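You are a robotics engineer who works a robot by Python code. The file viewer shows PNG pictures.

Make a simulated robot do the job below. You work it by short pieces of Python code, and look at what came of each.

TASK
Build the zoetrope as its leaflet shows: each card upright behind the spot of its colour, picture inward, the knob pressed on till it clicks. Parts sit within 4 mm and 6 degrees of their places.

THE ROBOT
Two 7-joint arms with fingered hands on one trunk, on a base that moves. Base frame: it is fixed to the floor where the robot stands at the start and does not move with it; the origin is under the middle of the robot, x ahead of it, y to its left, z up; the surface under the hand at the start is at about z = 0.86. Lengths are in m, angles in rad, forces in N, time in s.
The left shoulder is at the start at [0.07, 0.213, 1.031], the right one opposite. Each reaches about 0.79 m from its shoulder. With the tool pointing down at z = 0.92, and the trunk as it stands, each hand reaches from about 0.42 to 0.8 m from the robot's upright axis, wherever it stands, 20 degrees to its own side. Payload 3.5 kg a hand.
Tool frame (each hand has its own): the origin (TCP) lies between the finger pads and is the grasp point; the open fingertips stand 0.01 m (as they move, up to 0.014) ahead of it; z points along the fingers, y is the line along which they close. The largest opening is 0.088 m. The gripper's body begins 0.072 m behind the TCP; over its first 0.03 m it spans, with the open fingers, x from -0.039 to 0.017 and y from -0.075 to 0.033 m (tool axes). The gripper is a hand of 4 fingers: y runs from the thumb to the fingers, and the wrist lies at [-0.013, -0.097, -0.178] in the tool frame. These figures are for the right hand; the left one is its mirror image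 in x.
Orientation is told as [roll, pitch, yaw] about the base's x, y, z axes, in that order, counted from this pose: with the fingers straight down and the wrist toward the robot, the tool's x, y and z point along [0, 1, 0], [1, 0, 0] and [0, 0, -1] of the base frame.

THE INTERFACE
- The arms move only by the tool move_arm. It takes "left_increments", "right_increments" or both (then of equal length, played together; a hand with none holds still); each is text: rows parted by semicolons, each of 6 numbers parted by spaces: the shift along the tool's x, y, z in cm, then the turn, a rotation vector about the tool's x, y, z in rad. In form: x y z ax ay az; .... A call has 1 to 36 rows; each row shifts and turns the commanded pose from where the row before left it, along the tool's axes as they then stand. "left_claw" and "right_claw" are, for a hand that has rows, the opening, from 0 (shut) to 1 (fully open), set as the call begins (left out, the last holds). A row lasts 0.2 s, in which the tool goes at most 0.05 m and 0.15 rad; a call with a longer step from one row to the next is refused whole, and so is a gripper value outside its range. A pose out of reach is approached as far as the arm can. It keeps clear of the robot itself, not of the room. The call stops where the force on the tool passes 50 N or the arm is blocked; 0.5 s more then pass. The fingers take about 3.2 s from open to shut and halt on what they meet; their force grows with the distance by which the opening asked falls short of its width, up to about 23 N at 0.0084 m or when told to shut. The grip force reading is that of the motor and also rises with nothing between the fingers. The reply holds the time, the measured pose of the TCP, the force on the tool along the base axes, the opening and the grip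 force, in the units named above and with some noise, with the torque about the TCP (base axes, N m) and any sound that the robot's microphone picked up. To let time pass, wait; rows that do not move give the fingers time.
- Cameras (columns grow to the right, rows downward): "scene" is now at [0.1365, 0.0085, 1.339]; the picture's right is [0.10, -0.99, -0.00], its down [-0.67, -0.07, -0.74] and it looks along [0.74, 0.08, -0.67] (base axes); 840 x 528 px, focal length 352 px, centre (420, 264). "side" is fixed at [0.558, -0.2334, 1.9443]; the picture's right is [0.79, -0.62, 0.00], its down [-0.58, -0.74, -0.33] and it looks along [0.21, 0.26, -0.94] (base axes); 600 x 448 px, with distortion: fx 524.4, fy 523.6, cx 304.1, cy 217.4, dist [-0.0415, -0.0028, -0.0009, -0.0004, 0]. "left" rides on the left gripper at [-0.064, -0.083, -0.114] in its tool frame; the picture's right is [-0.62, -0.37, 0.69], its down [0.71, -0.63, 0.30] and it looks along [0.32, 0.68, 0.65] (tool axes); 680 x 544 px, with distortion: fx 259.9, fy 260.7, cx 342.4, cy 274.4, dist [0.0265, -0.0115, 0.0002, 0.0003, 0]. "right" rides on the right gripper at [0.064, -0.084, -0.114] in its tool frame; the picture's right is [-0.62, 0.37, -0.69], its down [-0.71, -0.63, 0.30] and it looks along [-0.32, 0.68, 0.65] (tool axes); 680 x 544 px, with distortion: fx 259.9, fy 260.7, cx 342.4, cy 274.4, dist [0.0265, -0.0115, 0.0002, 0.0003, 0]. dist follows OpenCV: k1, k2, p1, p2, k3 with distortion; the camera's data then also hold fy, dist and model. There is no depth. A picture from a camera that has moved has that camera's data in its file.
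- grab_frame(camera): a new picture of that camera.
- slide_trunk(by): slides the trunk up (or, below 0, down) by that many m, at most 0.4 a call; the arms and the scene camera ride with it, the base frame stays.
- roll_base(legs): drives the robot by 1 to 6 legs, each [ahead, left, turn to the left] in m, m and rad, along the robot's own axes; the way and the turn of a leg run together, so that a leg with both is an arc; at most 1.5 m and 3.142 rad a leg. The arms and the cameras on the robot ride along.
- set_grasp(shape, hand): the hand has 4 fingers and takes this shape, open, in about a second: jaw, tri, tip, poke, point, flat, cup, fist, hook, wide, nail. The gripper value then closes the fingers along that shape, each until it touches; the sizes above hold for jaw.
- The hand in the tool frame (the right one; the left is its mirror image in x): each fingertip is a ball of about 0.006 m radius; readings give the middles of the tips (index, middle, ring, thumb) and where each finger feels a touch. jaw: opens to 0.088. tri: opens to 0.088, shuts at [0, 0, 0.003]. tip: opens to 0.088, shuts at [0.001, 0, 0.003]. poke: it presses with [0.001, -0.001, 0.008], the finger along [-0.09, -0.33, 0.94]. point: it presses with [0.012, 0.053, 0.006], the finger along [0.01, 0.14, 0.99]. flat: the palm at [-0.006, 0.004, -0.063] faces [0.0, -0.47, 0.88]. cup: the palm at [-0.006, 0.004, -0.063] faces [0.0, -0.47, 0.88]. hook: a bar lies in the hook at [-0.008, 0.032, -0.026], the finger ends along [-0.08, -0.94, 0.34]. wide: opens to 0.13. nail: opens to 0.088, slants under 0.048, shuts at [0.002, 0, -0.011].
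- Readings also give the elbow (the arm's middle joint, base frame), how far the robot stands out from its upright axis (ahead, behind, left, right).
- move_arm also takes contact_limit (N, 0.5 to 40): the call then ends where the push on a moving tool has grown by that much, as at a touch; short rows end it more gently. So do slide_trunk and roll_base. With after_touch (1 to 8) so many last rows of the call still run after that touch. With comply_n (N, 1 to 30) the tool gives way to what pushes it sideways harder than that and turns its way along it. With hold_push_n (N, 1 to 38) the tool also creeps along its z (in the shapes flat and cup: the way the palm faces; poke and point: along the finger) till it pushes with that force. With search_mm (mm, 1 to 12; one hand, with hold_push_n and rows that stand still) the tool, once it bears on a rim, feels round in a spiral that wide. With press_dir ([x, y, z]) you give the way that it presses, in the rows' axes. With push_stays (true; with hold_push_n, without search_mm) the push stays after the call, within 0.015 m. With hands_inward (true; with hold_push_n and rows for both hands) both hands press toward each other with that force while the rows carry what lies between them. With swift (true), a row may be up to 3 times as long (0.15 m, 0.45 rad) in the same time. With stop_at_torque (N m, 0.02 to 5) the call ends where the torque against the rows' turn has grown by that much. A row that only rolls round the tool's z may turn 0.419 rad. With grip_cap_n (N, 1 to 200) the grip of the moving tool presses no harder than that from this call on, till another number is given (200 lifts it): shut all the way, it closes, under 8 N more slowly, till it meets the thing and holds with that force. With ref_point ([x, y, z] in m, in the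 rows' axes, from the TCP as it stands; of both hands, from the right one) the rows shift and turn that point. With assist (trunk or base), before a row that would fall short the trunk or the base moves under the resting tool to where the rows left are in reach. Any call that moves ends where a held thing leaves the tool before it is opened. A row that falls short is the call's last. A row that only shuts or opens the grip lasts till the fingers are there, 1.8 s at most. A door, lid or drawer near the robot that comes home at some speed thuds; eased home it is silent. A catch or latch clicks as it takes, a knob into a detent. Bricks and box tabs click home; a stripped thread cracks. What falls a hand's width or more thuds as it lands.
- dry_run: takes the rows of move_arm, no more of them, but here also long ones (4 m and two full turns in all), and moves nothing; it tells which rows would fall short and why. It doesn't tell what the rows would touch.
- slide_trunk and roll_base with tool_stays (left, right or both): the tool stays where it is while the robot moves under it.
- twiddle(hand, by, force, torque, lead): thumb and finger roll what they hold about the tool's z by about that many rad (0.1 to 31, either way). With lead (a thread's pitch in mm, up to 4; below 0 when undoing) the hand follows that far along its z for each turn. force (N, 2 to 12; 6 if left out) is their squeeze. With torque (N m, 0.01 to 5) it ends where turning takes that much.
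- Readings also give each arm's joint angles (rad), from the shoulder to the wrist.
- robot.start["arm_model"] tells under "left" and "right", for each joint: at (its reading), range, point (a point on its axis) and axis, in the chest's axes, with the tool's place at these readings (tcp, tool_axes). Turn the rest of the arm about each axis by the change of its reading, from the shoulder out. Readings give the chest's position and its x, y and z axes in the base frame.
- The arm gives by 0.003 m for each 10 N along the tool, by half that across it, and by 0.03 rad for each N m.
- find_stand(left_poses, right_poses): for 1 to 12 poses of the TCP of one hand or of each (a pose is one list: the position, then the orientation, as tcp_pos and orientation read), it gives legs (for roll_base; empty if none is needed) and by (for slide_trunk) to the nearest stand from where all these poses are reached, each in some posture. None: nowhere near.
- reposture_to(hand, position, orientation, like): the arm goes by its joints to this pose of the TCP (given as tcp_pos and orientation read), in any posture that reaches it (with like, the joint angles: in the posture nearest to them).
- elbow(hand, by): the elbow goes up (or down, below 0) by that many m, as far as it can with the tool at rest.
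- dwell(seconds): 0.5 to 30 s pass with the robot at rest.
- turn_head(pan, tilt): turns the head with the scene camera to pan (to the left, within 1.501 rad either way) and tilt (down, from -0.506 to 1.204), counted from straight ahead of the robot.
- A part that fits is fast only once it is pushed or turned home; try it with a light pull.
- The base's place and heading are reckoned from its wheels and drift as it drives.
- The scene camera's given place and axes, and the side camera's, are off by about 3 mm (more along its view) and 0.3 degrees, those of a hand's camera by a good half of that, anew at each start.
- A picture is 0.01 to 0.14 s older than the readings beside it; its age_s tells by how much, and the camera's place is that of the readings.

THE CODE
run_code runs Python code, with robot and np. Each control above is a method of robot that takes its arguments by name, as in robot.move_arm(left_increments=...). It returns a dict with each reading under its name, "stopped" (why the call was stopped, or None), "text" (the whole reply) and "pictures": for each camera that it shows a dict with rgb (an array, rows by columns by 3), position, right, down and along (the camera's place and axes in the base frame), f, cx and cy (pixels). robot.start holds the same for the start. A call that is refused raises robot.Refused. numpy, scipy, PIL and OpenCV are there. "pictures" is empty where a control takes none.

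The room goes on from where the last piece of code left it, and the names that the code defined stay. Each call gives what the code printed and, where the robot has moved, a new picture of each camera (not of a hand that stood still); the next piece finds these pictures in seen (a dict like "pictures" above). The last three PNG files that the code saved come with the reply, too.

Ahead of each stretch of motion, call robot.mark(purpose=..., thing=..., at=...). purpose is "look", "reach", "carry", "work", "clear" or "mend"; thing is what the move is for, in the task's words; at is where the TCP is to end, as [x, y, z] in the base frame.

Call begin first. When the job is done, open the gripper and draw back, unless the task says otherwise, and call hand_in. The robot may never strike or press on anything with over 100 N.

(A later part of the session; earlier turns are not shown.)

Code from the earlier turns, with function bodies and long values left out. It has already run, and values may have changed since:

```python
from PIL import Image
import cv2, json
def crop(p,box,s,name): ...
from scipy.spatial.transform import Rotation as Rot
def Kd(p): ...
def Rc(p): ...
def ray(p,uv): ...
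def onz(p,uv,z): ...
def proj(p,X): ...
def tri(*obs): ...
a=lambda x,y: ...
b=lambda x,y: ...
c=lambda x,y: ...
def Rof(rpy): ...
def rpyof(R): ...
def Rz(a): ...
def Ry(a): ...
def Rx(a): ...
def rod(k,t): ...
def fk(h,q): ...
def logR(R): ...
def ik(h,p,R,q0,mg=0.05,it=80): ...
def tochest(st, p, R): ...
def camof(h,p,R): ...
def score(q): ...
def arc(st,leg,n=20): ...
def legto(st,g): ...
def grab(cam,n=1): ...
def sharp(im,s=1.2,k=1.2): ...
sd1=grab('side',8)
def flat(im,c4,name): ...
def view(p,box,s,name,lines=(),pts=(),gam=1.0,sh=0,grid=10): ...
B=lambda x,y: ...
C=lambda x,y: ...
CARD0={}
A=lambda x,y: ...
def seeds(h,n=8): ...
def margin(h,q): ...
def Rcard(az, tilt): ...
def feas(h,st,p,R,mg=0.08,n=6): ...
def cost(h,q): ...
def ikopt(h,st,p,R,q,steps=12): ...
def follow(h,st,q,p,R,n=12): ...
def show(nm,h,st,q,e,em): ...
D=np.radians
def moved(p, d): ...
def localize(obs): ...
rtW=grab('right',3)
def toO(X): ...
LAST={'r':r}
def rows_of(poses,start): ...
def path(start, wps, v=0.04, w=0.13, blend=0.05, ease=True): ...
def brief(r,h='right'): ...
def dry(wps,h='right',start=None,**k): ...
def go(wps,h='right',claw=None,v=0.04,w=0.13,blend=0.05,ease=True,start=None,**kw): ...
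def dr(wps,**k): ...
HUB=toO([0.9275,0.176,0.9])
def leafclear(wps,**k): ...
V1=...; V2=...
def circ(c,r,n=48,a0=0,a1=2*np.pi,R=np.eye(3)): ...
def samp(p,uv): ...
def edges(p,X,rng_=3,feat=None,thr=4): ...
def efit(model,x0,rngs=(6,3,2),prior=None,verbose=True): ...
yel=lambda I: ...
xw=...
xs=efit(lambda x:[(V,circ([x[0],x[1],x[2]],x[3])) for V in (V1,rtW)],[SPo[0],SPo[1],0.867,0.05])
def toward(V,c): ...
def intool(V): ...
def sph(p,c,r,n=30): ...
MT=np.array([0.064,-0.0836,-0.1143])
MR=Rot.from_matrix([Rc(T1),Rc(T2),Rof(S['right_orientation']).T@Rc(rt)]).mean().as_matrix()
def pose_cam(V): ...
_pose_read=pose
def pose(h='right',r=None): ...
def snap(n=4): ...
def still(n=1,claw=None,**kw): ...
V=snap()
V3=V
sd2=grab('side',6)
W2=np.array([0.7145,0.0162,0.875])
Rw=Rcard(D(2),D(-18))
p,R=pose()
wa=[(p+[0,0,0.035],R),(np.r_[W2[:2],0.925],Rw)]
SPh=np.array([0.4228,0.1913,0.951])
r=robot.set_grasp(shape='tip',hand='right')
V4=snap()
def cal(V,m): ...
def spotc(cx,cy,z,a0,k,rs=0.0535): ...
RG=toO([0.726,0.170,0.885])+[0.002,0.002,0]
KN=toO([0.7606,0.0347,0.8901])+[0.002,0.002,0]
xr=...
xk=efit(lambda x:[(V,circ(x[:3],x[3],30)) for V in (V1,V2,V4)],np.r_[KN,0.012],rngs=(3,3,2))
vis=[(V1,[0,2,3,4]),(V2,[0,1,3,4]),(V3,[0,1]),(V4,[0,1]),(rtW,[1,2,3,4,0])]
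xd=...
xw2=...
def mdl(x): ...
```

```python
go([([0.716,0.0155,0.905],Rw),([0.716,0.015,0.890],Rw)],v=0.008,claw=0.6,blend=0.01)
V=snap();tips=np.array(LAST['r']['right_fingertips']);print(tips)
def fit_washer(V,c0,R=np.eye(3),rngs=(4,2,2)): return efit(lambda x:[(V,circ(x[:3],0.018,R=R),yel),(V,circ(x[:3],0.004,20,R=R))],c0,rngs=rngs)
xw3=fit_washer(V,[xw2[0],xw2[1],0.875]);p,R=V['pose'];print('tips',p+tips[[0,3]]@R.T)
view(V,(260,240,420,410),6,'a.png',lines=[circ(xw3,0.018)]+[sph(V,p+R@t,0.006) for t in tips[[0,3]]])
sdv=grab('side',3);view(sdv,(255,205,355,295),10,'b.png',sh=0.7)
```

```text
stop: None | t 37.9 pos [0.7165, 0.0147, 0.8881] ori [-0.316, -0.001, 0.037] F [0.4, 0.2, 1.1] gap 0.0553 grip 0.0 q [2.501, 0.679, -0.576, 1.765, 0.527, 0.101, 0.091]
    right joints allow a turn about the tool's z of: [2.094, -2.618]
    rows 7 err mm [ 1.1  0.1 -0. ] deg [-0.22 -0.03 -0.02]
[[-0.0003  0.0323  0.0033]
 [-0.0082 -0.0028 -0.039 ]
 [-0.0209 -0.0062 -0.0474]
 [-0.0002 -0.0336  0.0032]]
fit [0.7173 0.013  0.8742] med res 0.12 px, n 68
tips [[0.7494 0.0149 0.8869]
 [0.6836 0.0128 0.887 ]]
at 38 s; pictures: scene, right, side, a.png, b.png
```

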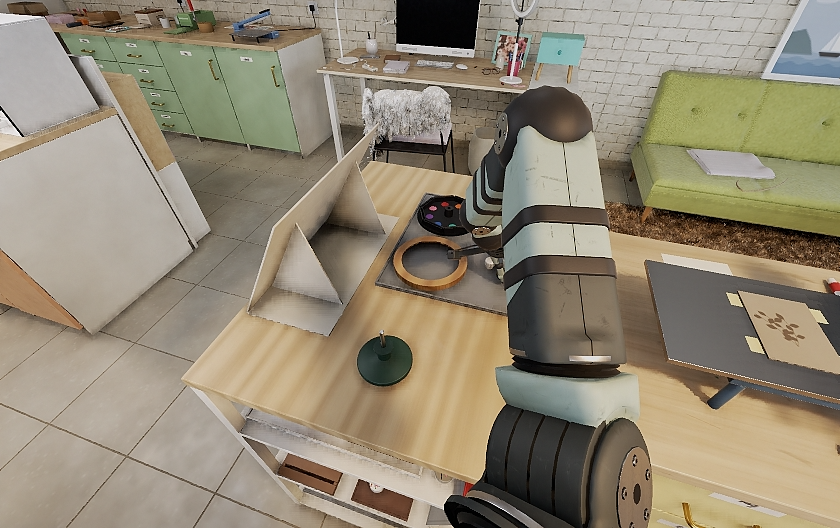

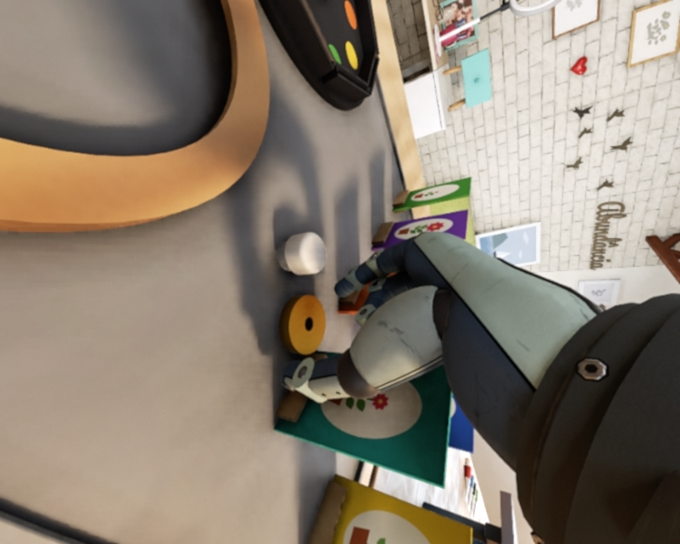

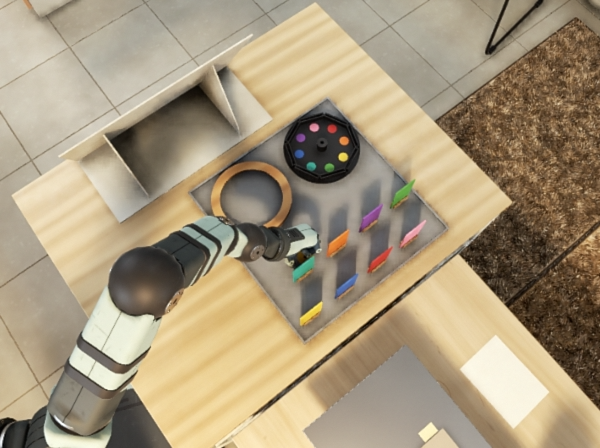

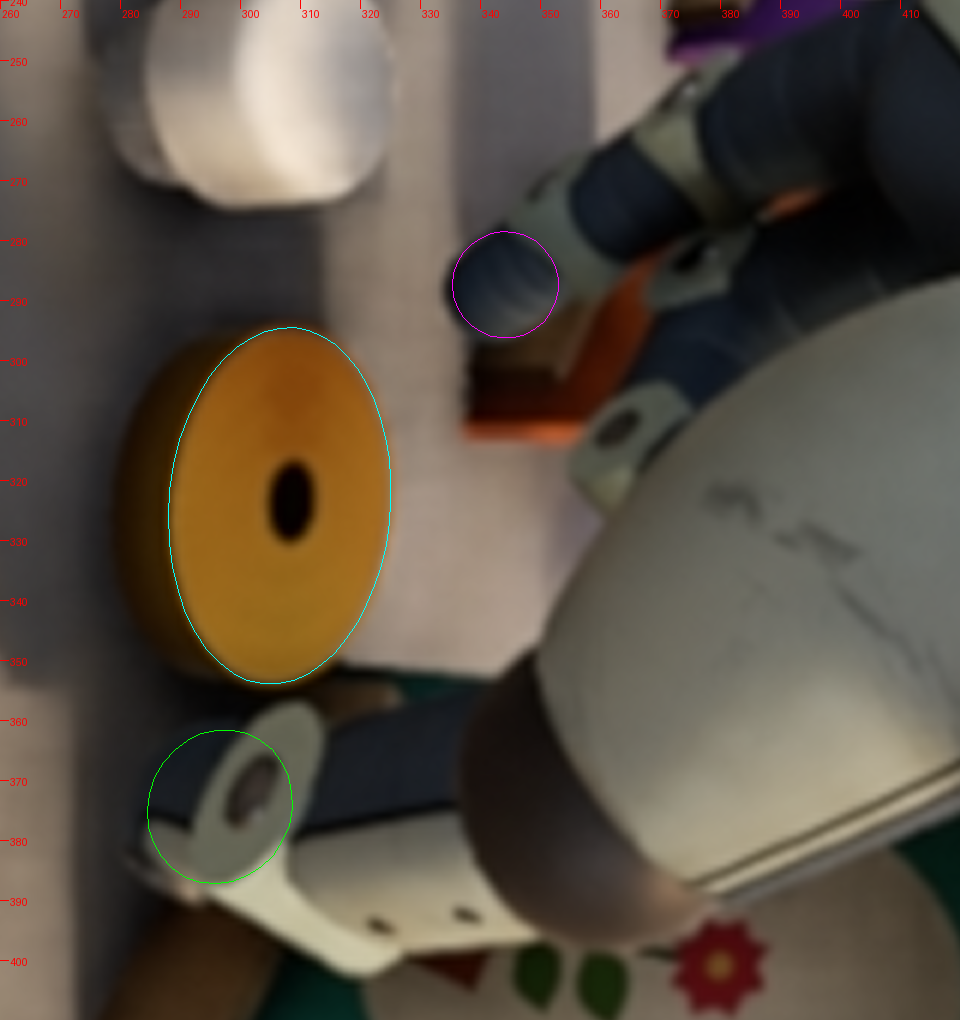

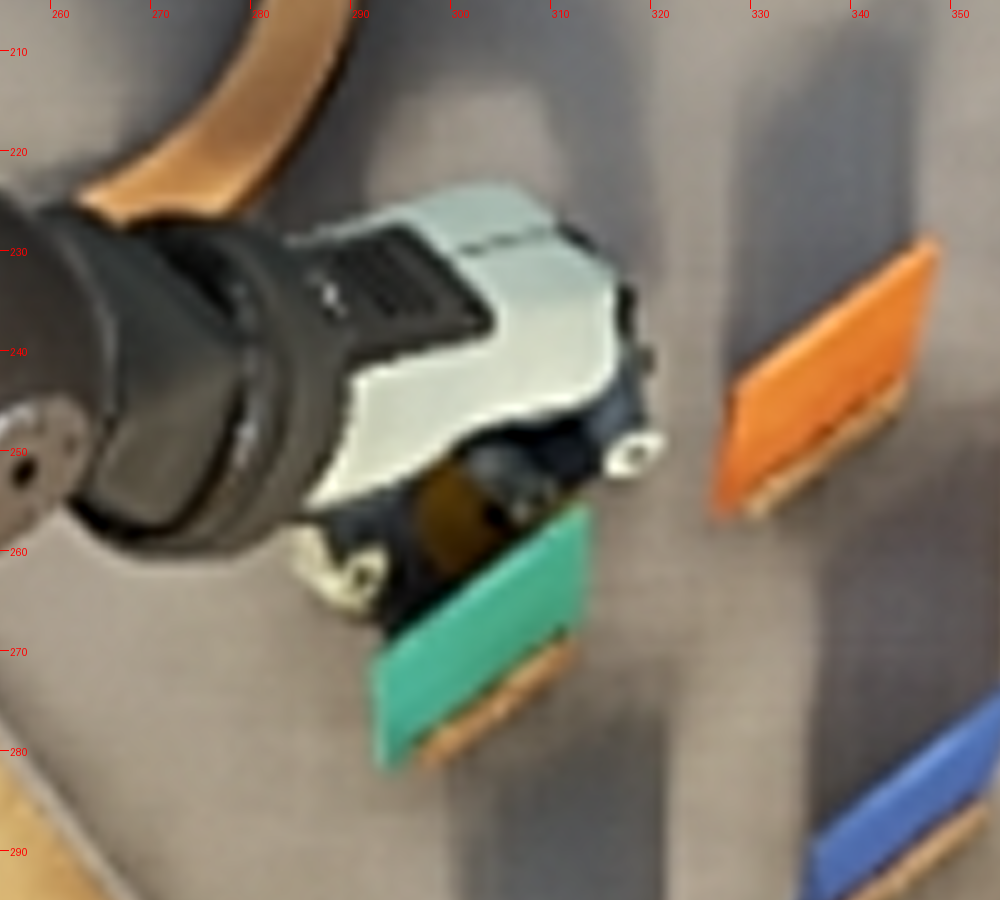

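```python
p,R=pose()
go([(p+[0.0005,-0.0008,-0.019],R)],v=0.002,ease=False,contact_limit=2.0)
print(pose()[0],LAST['r']['right_fingertips'])
V=snap();xw3=fit_washer(V,xw3)
if LAST['r']['stopped'] and pose()[0][2]<0.8795 and np.linalg.norm(xw3[:2]-[0.7173,0.013])<0.003:
    still(8,claw=0.0,grip_cap_n=8,hold_push_n=1.5)
    print(pose()[0],LAST['r']['right_fingertips'])
V=snap();view(V,(260,240,420,410),6,'a.png',lines=[circ(xw3,0.018)])
```

```text
stop: stopped in row 9 (right hand): the force on the tool changed by as much as was asked; the commanded pose now lies on the row's line, as far along as the tool got | t 40.1 pos [0.7161, 0.0146, 0.8759] ori [-0.316, 0.001, 0.037] F [0.0, 0.0, 0.9] gap 0.0374 grip 8.0 q [2.461, 0.696, -0.555, 1.751, 0.524, 0.12, 0.101]
    right_touch: [[0.0005, 0.0193, 0.0046], -, -, [0.001, -0.0216, 0.0057]]
    right joints allow a turn about the tool's z of: [2.094, -2.618]
    stopped in row 9 (right hand): the force on the tool changed by as much as was asked; the commanded pose now lies on the row's line, as far along as the tool got
    rows 10 err mm [-0.8  2.4  4.8] deg [0.09 0.04 0.02]
[0.7168 0.0167 0.8758] [[0.0014, 0.0221, 0.0039], [-0.0078, -0.003, -0.0424], [-0.0209, -0.0051, -0.0502], [0.0009, -0.0223, 0.002]]
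fit [0.7169 0.0137 0.8716] med res 0.15 px, n 57
stop: None | t 42.6 pos [0.7163, 0.0145, 0.8759] ori [-0.316, 0.001, 0.037] F [-0.2, 1.5, 0.2] gap 0.0293 grip 3.8 q [2.463, 0.696, -0.557, 1.752, 0.524, 0.12, 0.101]
    right_mean force: [0.53, 1.89, 1.07]
    right_touch: [[-0.0004, 0.0157, 0.0036], -, -, [-0.0015, -0.0162, 0.0035]]
    right joints allow a turn about the tool's z of: [2.094, -2.618]
[0.7169 0.0166 0.8758] [[-0.0002, 0.0195, 0.0028], [-0.0075, -0.002, -0.0468], [-0.0207, -0.0038, -0.0531], [-0.0004, -0.0197, 0.002]]
at 43 s; pictures: scene, right, side, a.png
```

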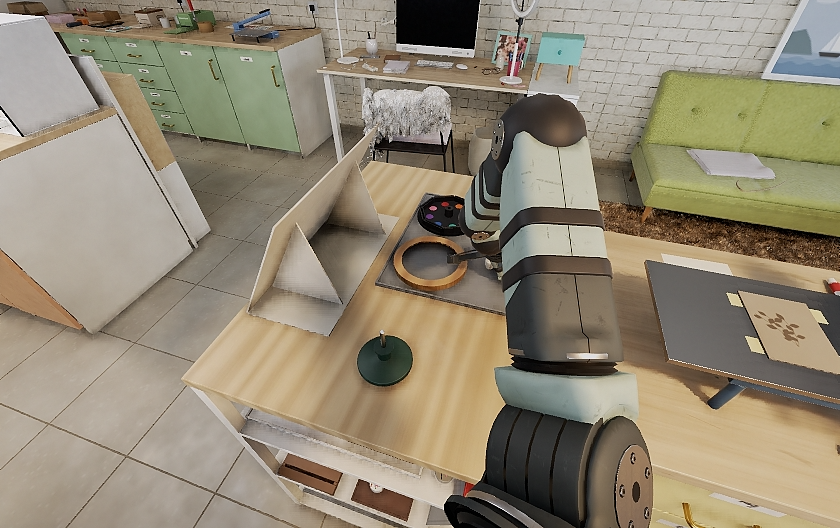

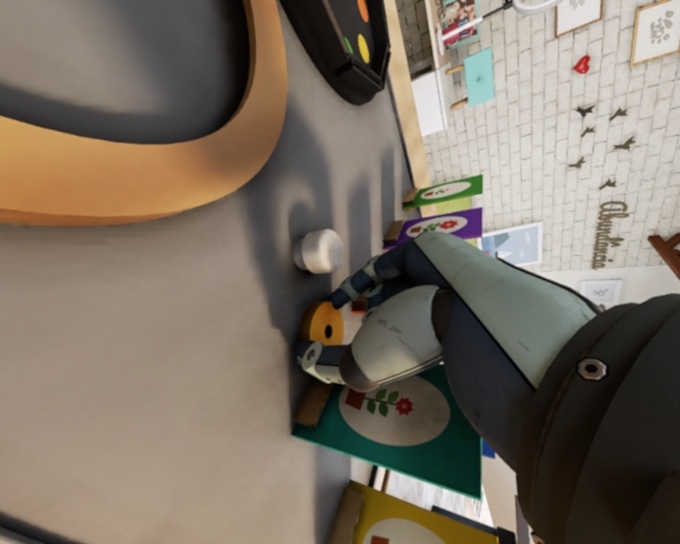

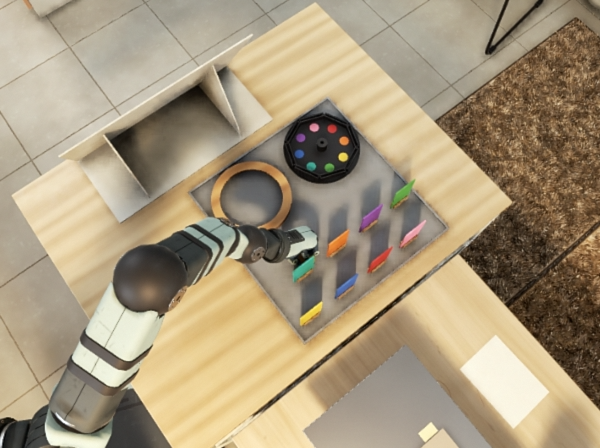

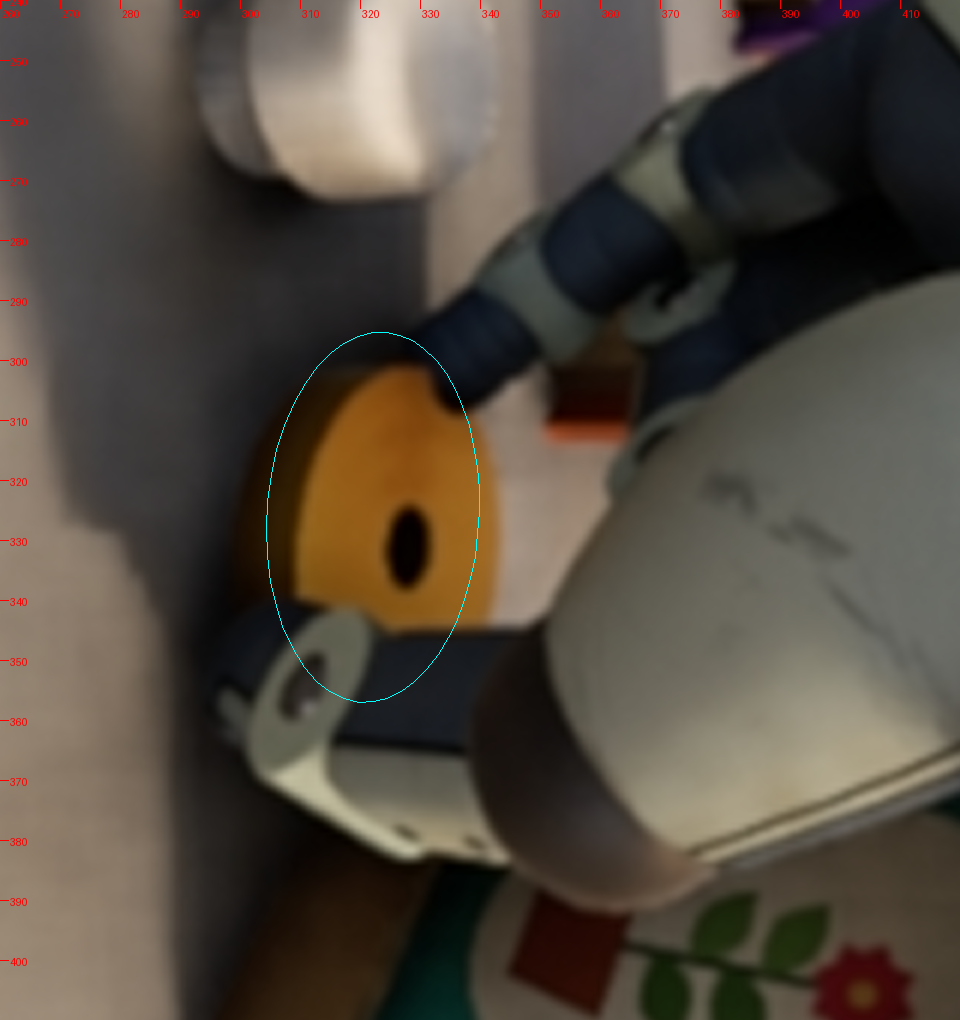

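```python
def pose(h='right',r=None):
    p_,R_=_pose_read(h,r)
    return p_,R_
def snap(n=4):
    V=grab('right',n);V['pose_cam']=pose_cam(V);V['pose']=pose();return V
for V_,pp,oo in ((rtW,[0.3672,0.3538,1.1761],[-0.002,0.002,1.223]),(V1,[0.5286,0.1744,1.0592],[-0.001,0.007,-0.441]),(V2,[0.6664,0.0591,0.9515],[0.004,-0.004,-0.172]),(V3,[0.668,0.0618,0.8763],[-0.004,0.005,-0.175]),(V4,[0.7049,0.03245,0.9251],[-0.307,0.0025,0.036])):
    V_['pose_cam']=pose_cam(V_);V_['pose']=(np.array(pp),Rof(oo));print((V_['pose_cam'][0]-pp)*1e3,logR(V_['pose_cam'][1]@Rof(oo).T)*1e3)
xa=efit(mdl,np.r_[np.zeros(6),xr,xk,xd,xw[:4],xs,xw2[:2]],rngs=(4,3,2),prior=lambda x:0.3*x[:6]/np.array([.0017]*3+[.003]*3))
robot.mark(purpose='carry',thing='washer',at=[SPh[0],SPh[1],0.917])
p,R=pose()
go([(p+[0,0.003,0.03],R)],v=0.008,grip_cap_n=5)
print(LAST['r']['right_fingertips'])
V=snap();view(V,(260,240,420,410),6,'a.png',gam=0.8)
```

```text
[-1.0426  0.2065  0.3173] [ 0.5392  0.8368 -2.7477]
[-0.2523  0.1704  0.5034] [ 0.0756 -0.6063 -0.3395]
[-0.8224  1.5952  0.1445] [0.3803 0.0901 0.5996]
[-0.7391 -0.0073 -0.6414] [-2.3821 -0.4555 -2.934 ]
[ 1.1286 -0.0788  0.5826] [-0.8783 -1.4401  0.4186]
fit [-0.0007 -0.002  -0.0029 -0.0035  0.0023  0.0002  0.6995  0.1885  0.884   0.0876  0.0686  0.7353  0.0506  0.888   0.0119  0.9005  0.1965  0.8749 -1.1173
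  0.0537  0.0109  0.6694  0.0592  0.875   0.0181  0.4229  0.1922  0.8717  0.0518  0.7154  0.0116] med res 0.20 px, n 789
stop: stopped in row 5 (right hand): the held thing left the tool; the commanded pose is now the measured one | t 43.8 pos [0.7156, 0.0162, 0.8986] ori [-0.316, 0.001, 0.037] F [0.2, 0.5, -0.2] gap 0.0185 grip 0.0 q [2.524, 0.66, -0.588, 1.77, 0.527, 0.082, 0.086]
    right joints allow a turn about the tool's z of: [2.094, -2.618]
    stopped in row 5 (right hand): the held thing left the tool; the commanded pose is now the measured one
    rows 6 err mm [-0.7 -1.3 -7.3] deg [-0.  0.  0.]
[[-0.0002, 0.0162, 0.0048], [-0.0065, -0.0029, -0.0413], [-0.0211, -0.0063, -0.0486], [0.0003, -0.0154, 0.002]]
at 44 s; pictures: scene, right, side, a.png
```

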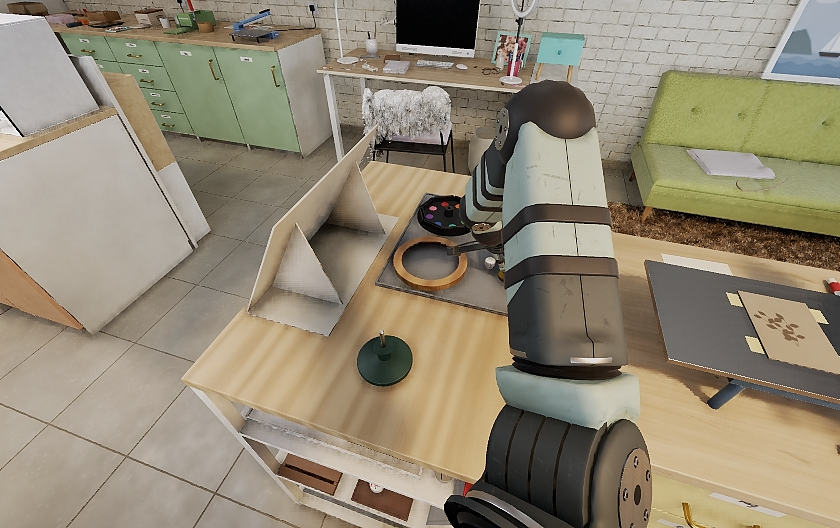

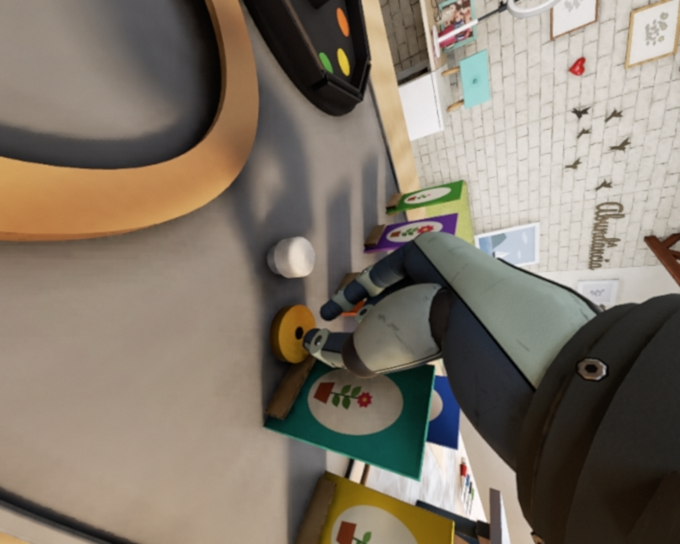

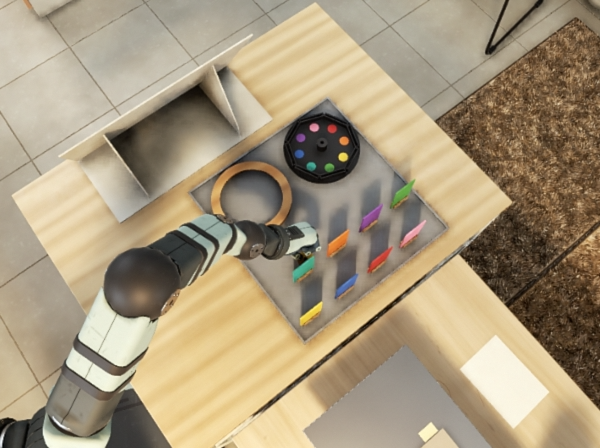

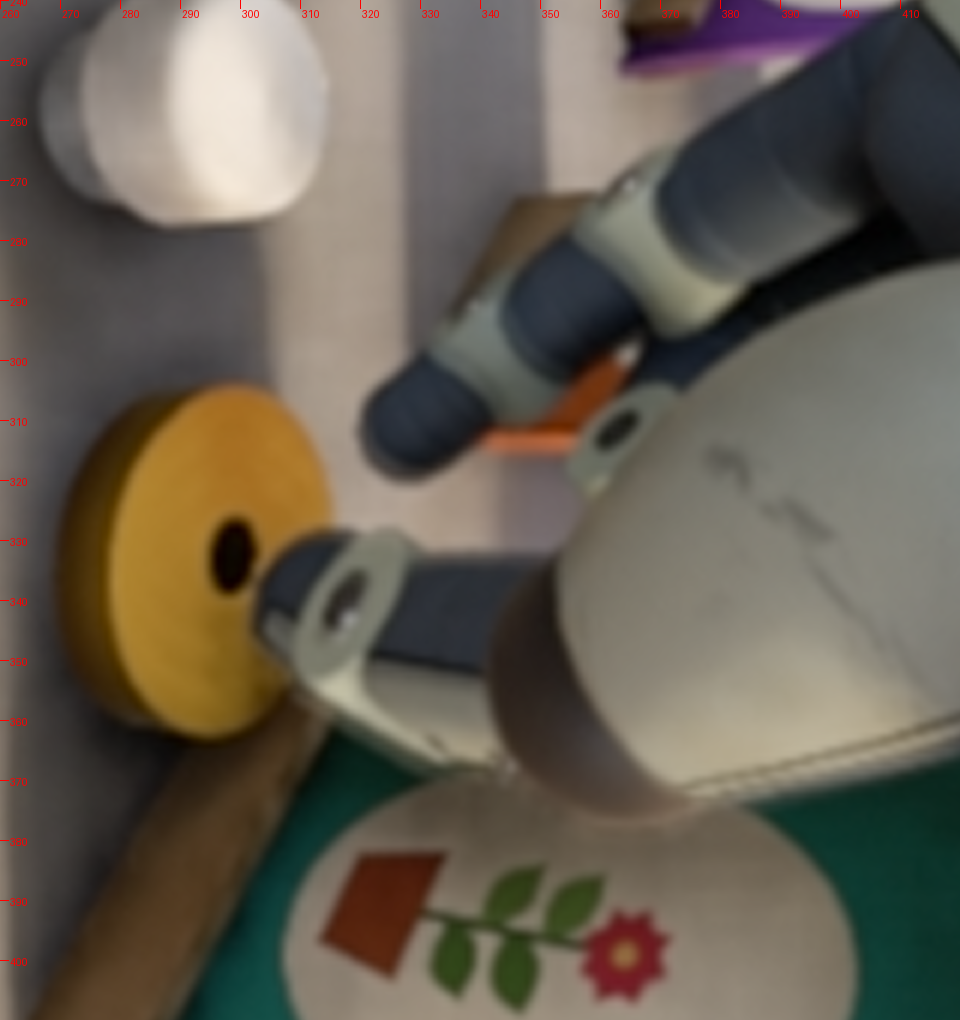

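```python
MC=np.array([-0.0007,-0.0015,-0.001,-0.003,0.002,0.0])
xw3=fit_washer(cal(V,MC),[0.713,0.014,0.874]);print(fit_washer(cal(V,np.zeros(6)),xw3))
robot.mark(purpose='mend',thing='washer',at=[xw3[0],xw3[1],0.872])
r=robot.set_grasp(shape='nail',hand='right');LAST['r']=r;print(r['right_fingertips'])
go([([xw3[0],xw3[1],0.887],Rw)],v=0.002,claw=0.52,grip_cap_n=4)
tips=np.array(LAST['r']['right_fingertips']);print(tips)
V=cal(snap(),MC);xw3=fit_washer(V,xw3);p,R=V['pose'];print('tips',p+tips[[0,3]]@R.T)
view(V,(260,240,420,410),6,'a.png',gam=0.8,lines=[circ(xw3,0.018)]+[sph(V,p+R@t,0.006) for t in tips[[0,3]]])
```

```text
fit [ 0.7299 -0.0031  0.8524] med res 0.59 px, n 24
fit [ 0.756  -0.031   0.8187] med res 0.44 px, n 33
[ 0.756  -0.031   0.8187]
[[0.0005, 0.0463, 0.003], [-0.0071, -0.0031, -0.0391], [-0.0209, -0.0057, -0.0475], [0.0001, -0.0481, 0.0018]]
stop: None | t 49.8 pos [0.7303, -0.0029, 0.8858] ori [-0.316, 0.001, 0.037] F [-0.5, 0.3, 0.1] gap 0.0454 grip 0.1 q [2.508, 0.714, -0.628, 1.723, 0.482, 0.098, 0.042]
    right joints allow a turn about the tool's z of: [1.396, -2.269]
    rows 15 err mm [ 0.4  0.2 -1.2] deg [-0.11  0.05  0.12]
[[-0.0003  0.0289 -0.0098]
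 [-0.0071 -0.0031 -0.0391]
 [-0.021  -0.0052 -0.0459]
 [ 0.0006 -0.0287 -0.011 ]]
fit [0.7133 0.0074 0.8731] med res 0.14 px, n 67
tips [[0.7591 0.0009 0.8952]
 [0.7015 0.     0.8961]]
at 50 s; pictures: scene, right, side, a.png
```

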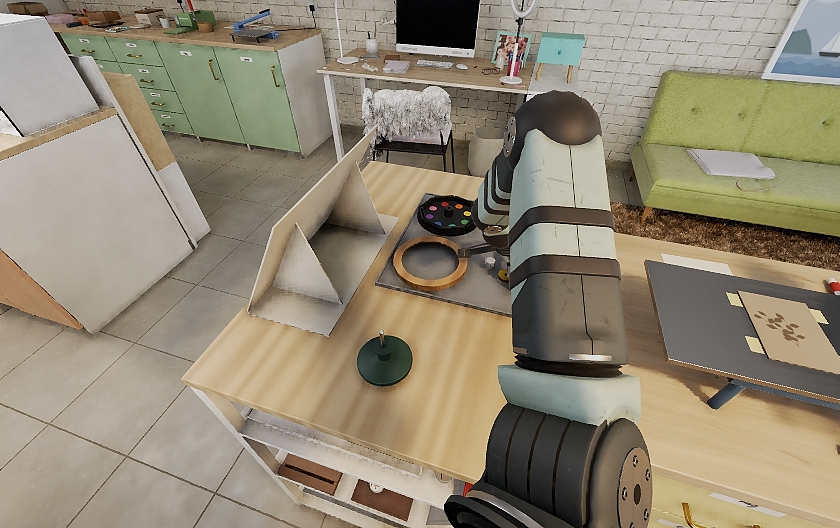

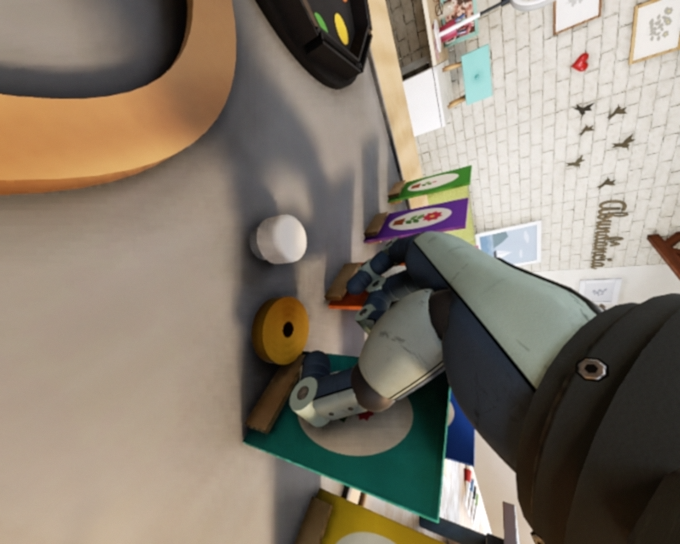

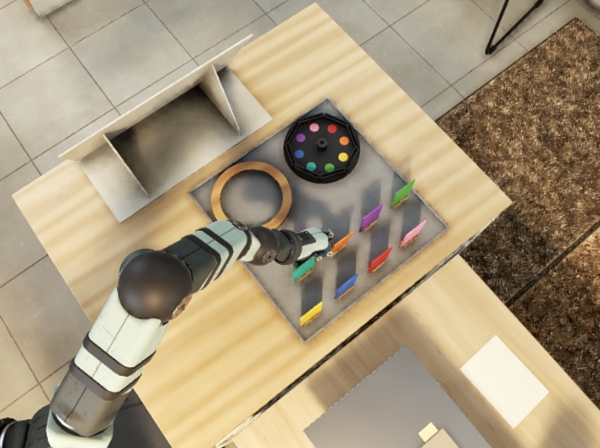

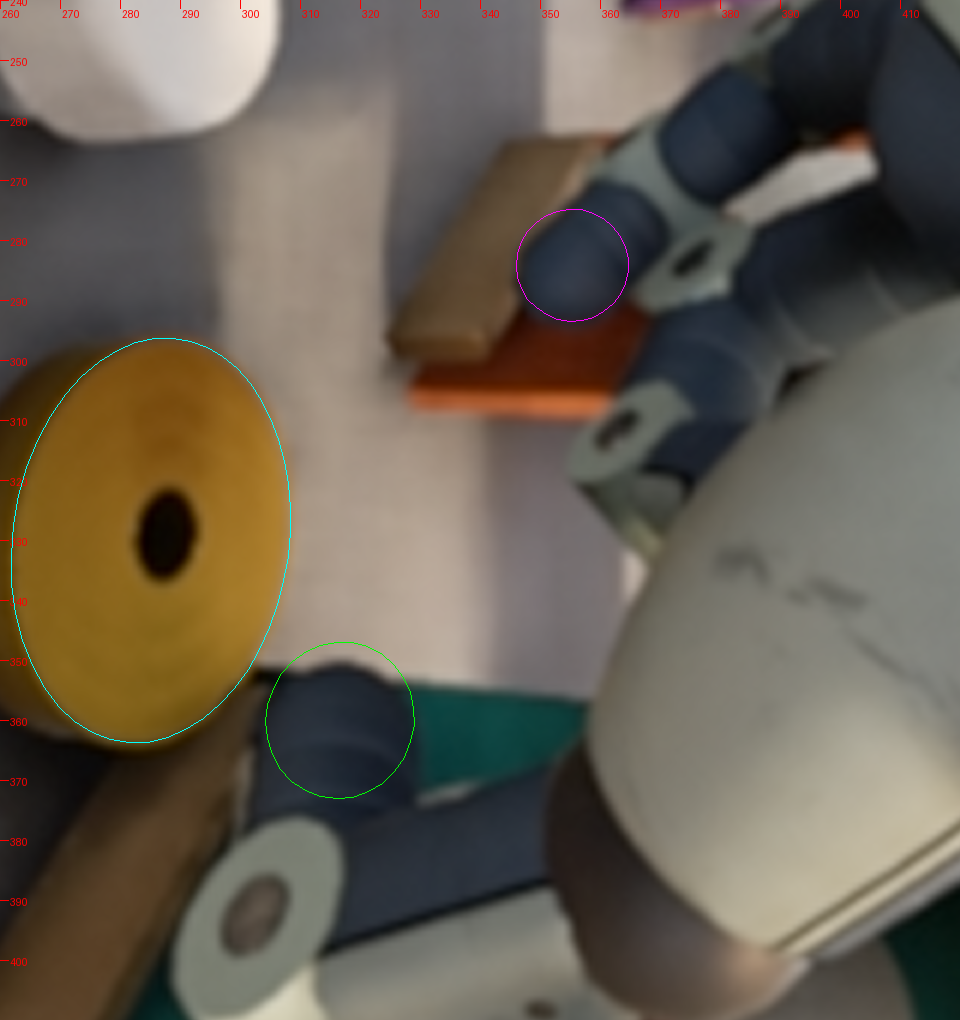

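```python
def hole_guess(V,c0,rad=14):
    uv=proj(V,c0)[0];g=cv2.GaussianBlur(yel(V['f32']),(0,0),6)-cv2.GaussianBlur(yel(V['f32']),(0,0),2.5)
    x0,y0=int(uv[0])-rad,int(uv[1])-rad;w_=g[y0:y0+2*rad,x0:x0+2*rad];j,i=np.unravel_index(w_.argmax(),w_.shape)
    return onz(V,(x0+i,y0+j),c0[2])
Rw=Rcard(D(2),D(-17));mid=tips[[0,3]].mean(0);tg=xw3-Rw@mid
go([([tg[0],tg[1],0.879],Rw),([tg[0],tg[1],0.873],Rw)],v=0.005,blend=0.005)
V=cal(snap(),MC);xw4=fit_washer(V,hole_guess(V,xw3));p,R=V['pose'];tips=np.array(LAST['r']['right_fingertips']);print('tips',p+tips[[0,3]]@R.T)
view(V,(260,240,420,410),6,'a.png',gam=0.8,lines=[circ(xw4,0.018)]+[sph(V,p+R@t,0.006) for t in tips[[0,3]]])
```

```text
stop: None | t 51.5 pos [0.7129, 0.0047, 0.8741] ori [-0.293, -0.001, 0.028] F [0.6, 1.5, 0.2] gap 0.0454 grip 0.1 q [2.496, 0.716, -0.597, 1.78, 0.494, 0.15, 0.099]
    right joints allow a turn about the tool's z of: [2.269, -2.618]
    rows 7 err mm [-0.4  0.5  1.1] deg [ 0.21 -0.05 -0.4 ]
fit [0.713  0.0075 0.8738] med res 0.23 px, n 68
tips [[0.7417 0.0081 0.8836]
 [0.6841 0.0076 0.8844]]
at 52 s; pictures: scene, right, side, a.png
```

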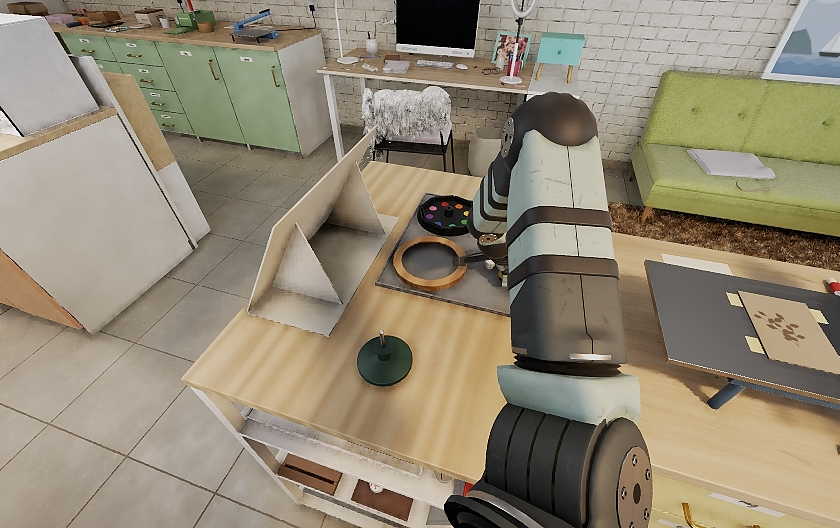

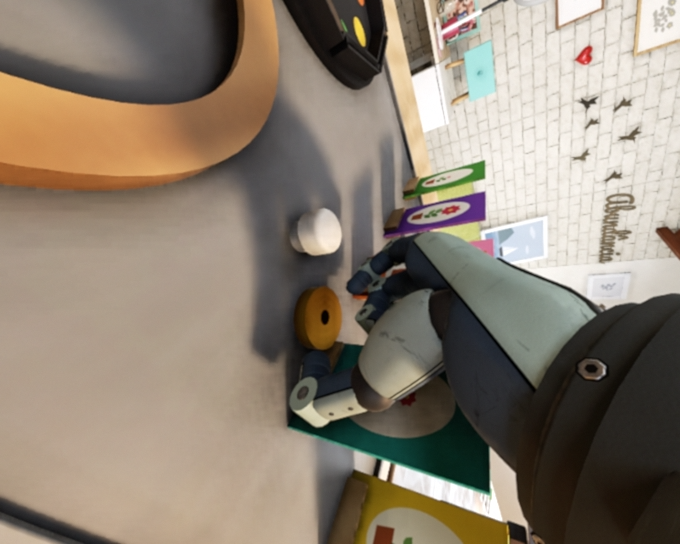

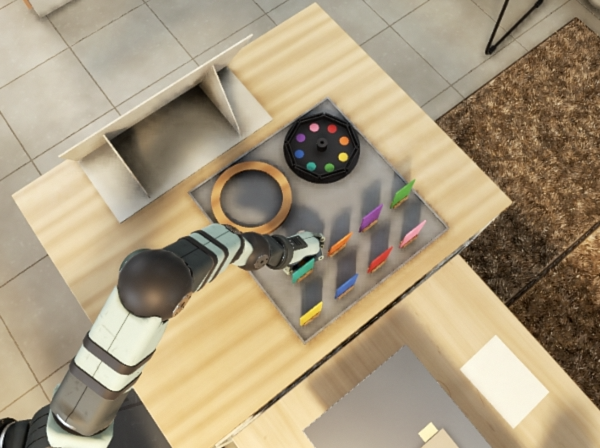

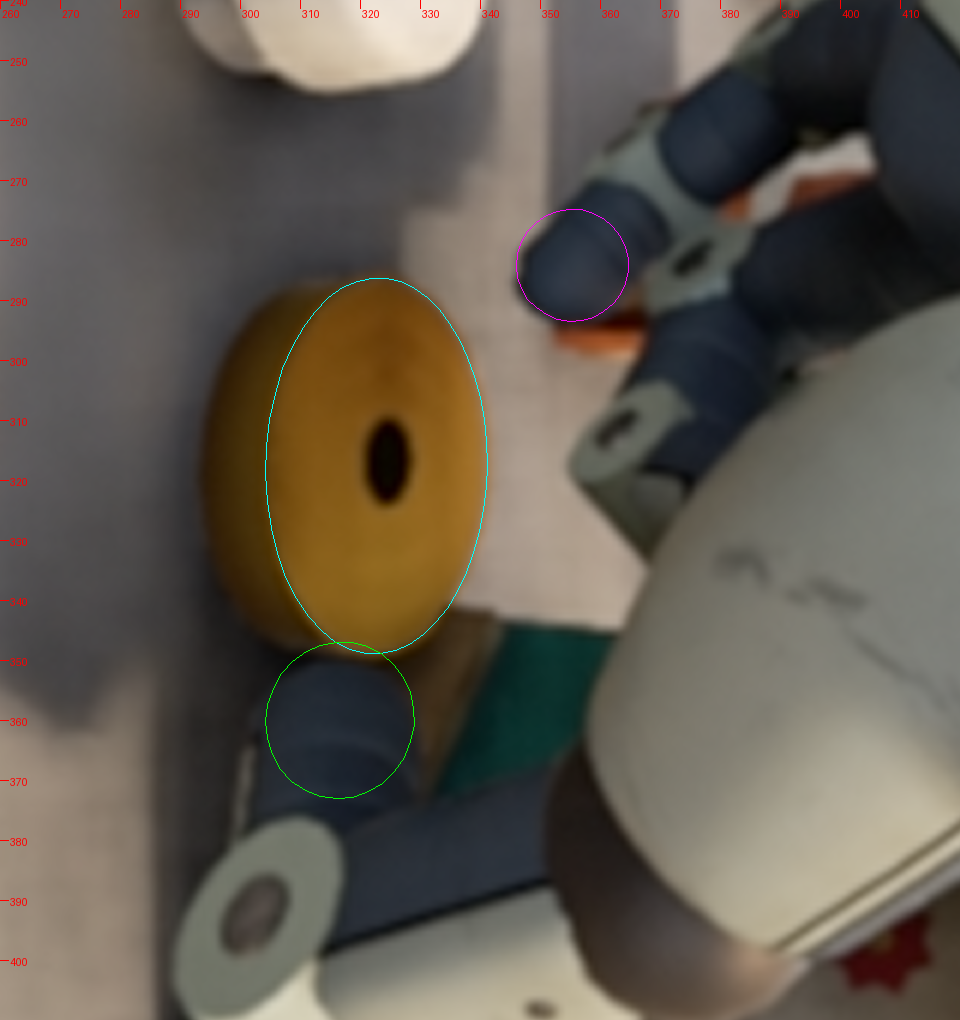

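```python
def down_dir(): return (pose()[1].T@[0,0,-1.]).tolist()
still(5,hold_push_n=3,press_dir=down_dir());print(LAST['r']['right_fingertips'])
if pose()[0][2]<0.8665:
    still(8,claw=0.0,grip_cap_n=5,hold_push_n=3,press_dir=down_dir())
V=cal(snap(),MC);p,R=V['pose'];tips=np.array(LAST['r']['right_fingertips']);print('tips',p+tips[[0,3]]@R.T,tips)
view(V,(260,240,420,410),6,'a.png',gam=0.7,lines=[circ(xw4,0.018)]+[sph(V,p+R@t,0.006) for t in tips[[0,3]]])
```

```text
stop: None | t 52.9 pos [0.7141, 0.0035, 0.8673] ori [-0.293, -0.002, 0.028] F [-0.1, 0.4, -0.3] gap 0.0454 grip 0.1 q [2.477, 0.726, -0.588, 1.773, 0.492, 0.161, 0.103]
    right_mean force: [-0.05, -0.02, 0.09]
    right joints allow a turn about the tool's z of: [2.094, -2.618]
[[-0.0003, 0.0289, -0.0098], [-0.0071, -0.0031, -0.0391], [-0.021, -0.0052, -0.0459], [0.0006, -0.0287, -0.011]]
tips [[0.7429 0.0069 0.8768]
 [0.6853 0.0064 0.8776]] [[-0.0003  0.0289 -0.0098]
 [-0.0071 -0.0031 -0.0391]
 [-0.021  -0.0052 -0.0459]
 [ 0.0006 -0.0287 -0.011 ]]
at 53 s; pictures: scene, right, side, a.png
```

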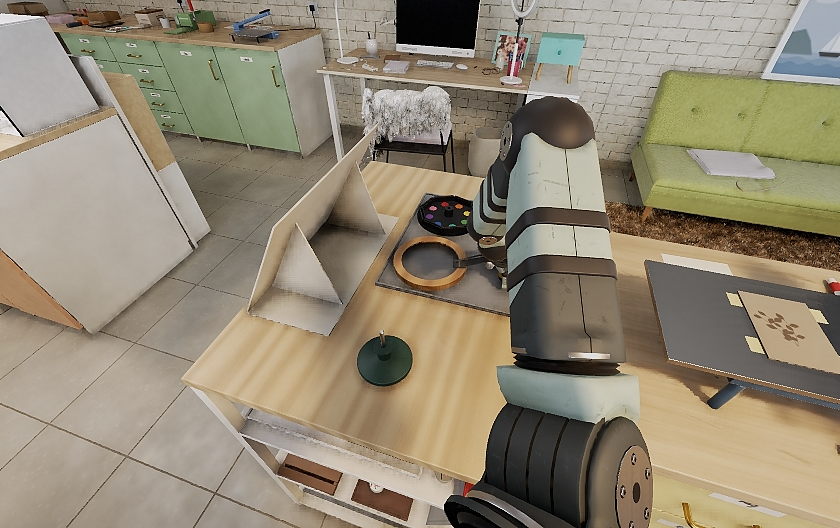

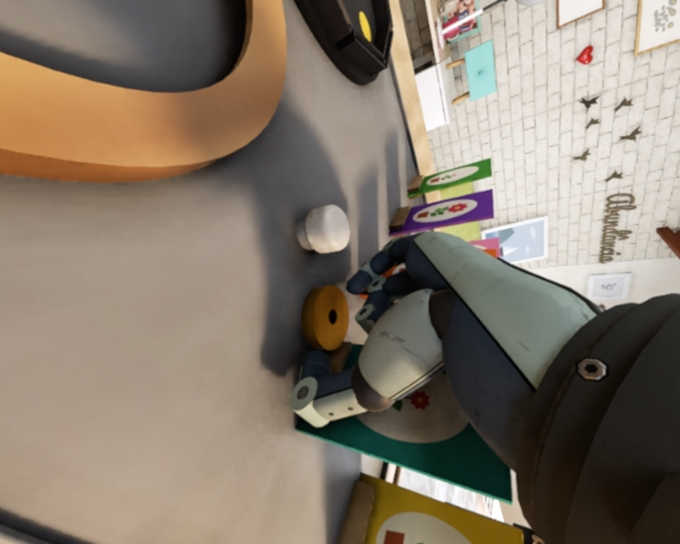

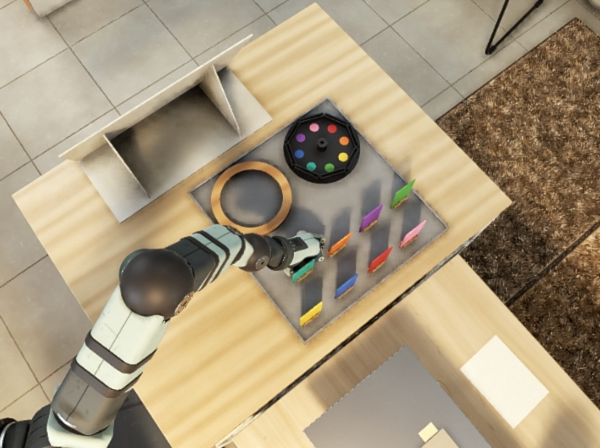

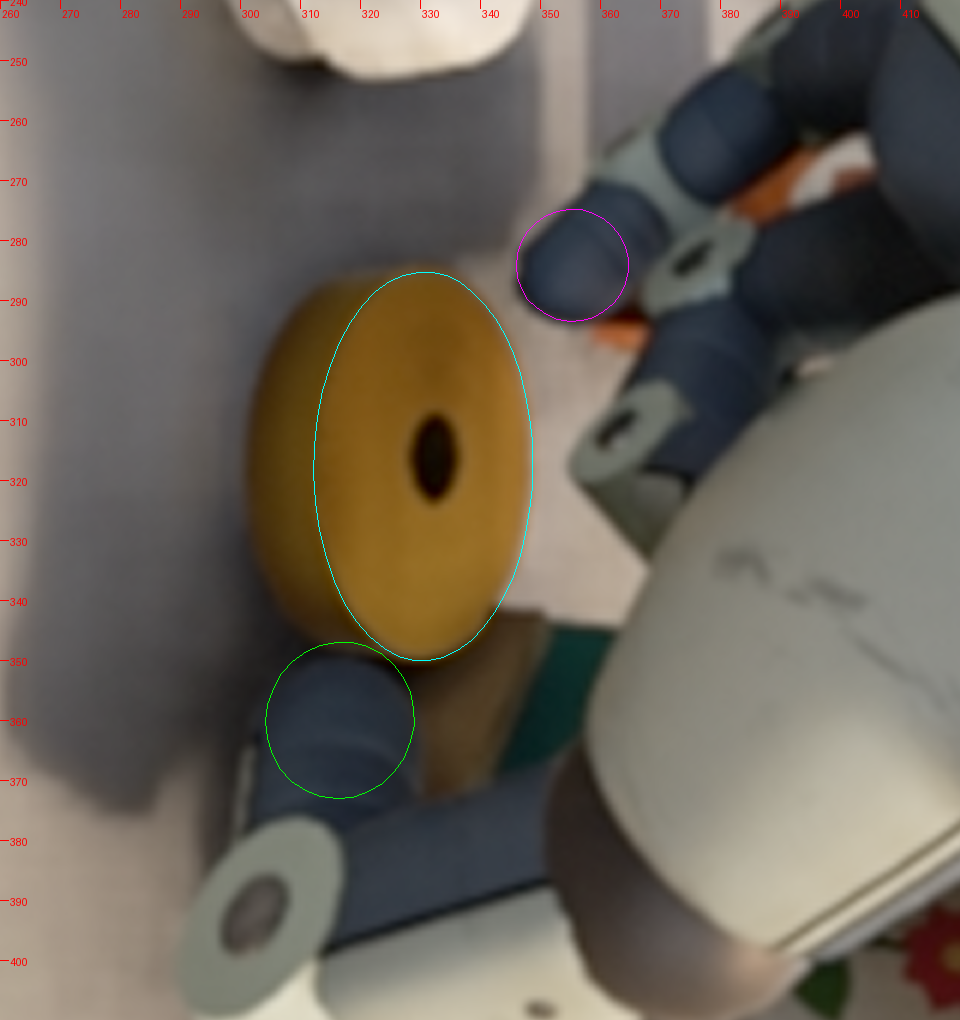

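```python
def shift(dv,n,tail=0,claw=None,**kw):
    v_=100*pose()[1].T@np.array(dv,float)/n
    if claw is not None: kw['right_claw']=float(claw)
    r=robot.move_arm(right_increments='; '.join(['%.5f %.5f %.5f 0 0 0'%tuple(v_)]*n+['0 0 0 0 0 0']*tail),**kw);LAST['r']=r;brief(r);return r
r=shift([-0.0008,0.001,0],2,tail=5,hold_push_n=3,press_dir=down_dir());print(r['right_fingertips'])
if r['right_force'][2]>1.2 or 'right_touch' in r:
    still(8,claw=0.0,grip_cap_n=5,hold_push_n=3,press_dir=down_dir())
V=cal(snap(),MC);p,R=V['pose'];tips=np.array(LAST['r']['right_fingertips']);print('tips',p+tips[[0,3]]@R.T,tips)
view(V,(260,240,420,410),6,'a.png',gam=0.7,lines=[circ(xw4,0.018)]+[sph(V,p+R@t,0.006) for t in tips[[0,3]]])
```

```text
stop: None | t 54.5 pos [0.7122, 0.0046, 0.8633] ori [-0.294, -0.001, 0.027] F [-0.9, -0.9, 2.7] gap 0.0453 grip 0.0 q [2.457, 0.731, -0.572, 1.77, 0.496, 0.171, 0.113]
    right_mean force: [-0.15, -0.2, 1.65]
    right_touch: [[0.003, 0.0275, -0.0041], -, -, -]
    right joints allow a turn about the tool's z of: [2.094, -2.618]
[[-0.0001, 0.0275, -0.0112], [-0.0071, -0.0031, -0.0391], [-0.021, -0.0052, -0.0459], [0.0006, -0.0287, -0.011]]
stop: None | t 57.3 pos [0.7125, 0.0046, 0.8631] ori [-0.294, -0.001, 0.027] F [0.5, -0.9, 3.8] gap 0.0306 grip 5.4 q [2.457, 0.731, -0.572, 1.77, 0.496, 0.171, 0.113]
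    right_mean force: [1.15, 0.05, 3.17]
    right_touch: [[0.0025, 0.0169, -0.0091], -, -, [-0.0003, -0.0179, -0.0084]]
    right joints allow a turn about the tool's z of: [2.094, -2.618]
tips [[0.7332 0.009  0.8738]
 [0.6887 0.0083 0.8725]] [[ 0.0006  0.0208 -0.0113]
 [-0.0073 -0.0029 -0.0483]
 [-0.0209 -0.0046 -0.0522]
 [ 0.0014 -0.0237 -0.0103]]
at 57 s; pictures: scene, right, side, a.png
```

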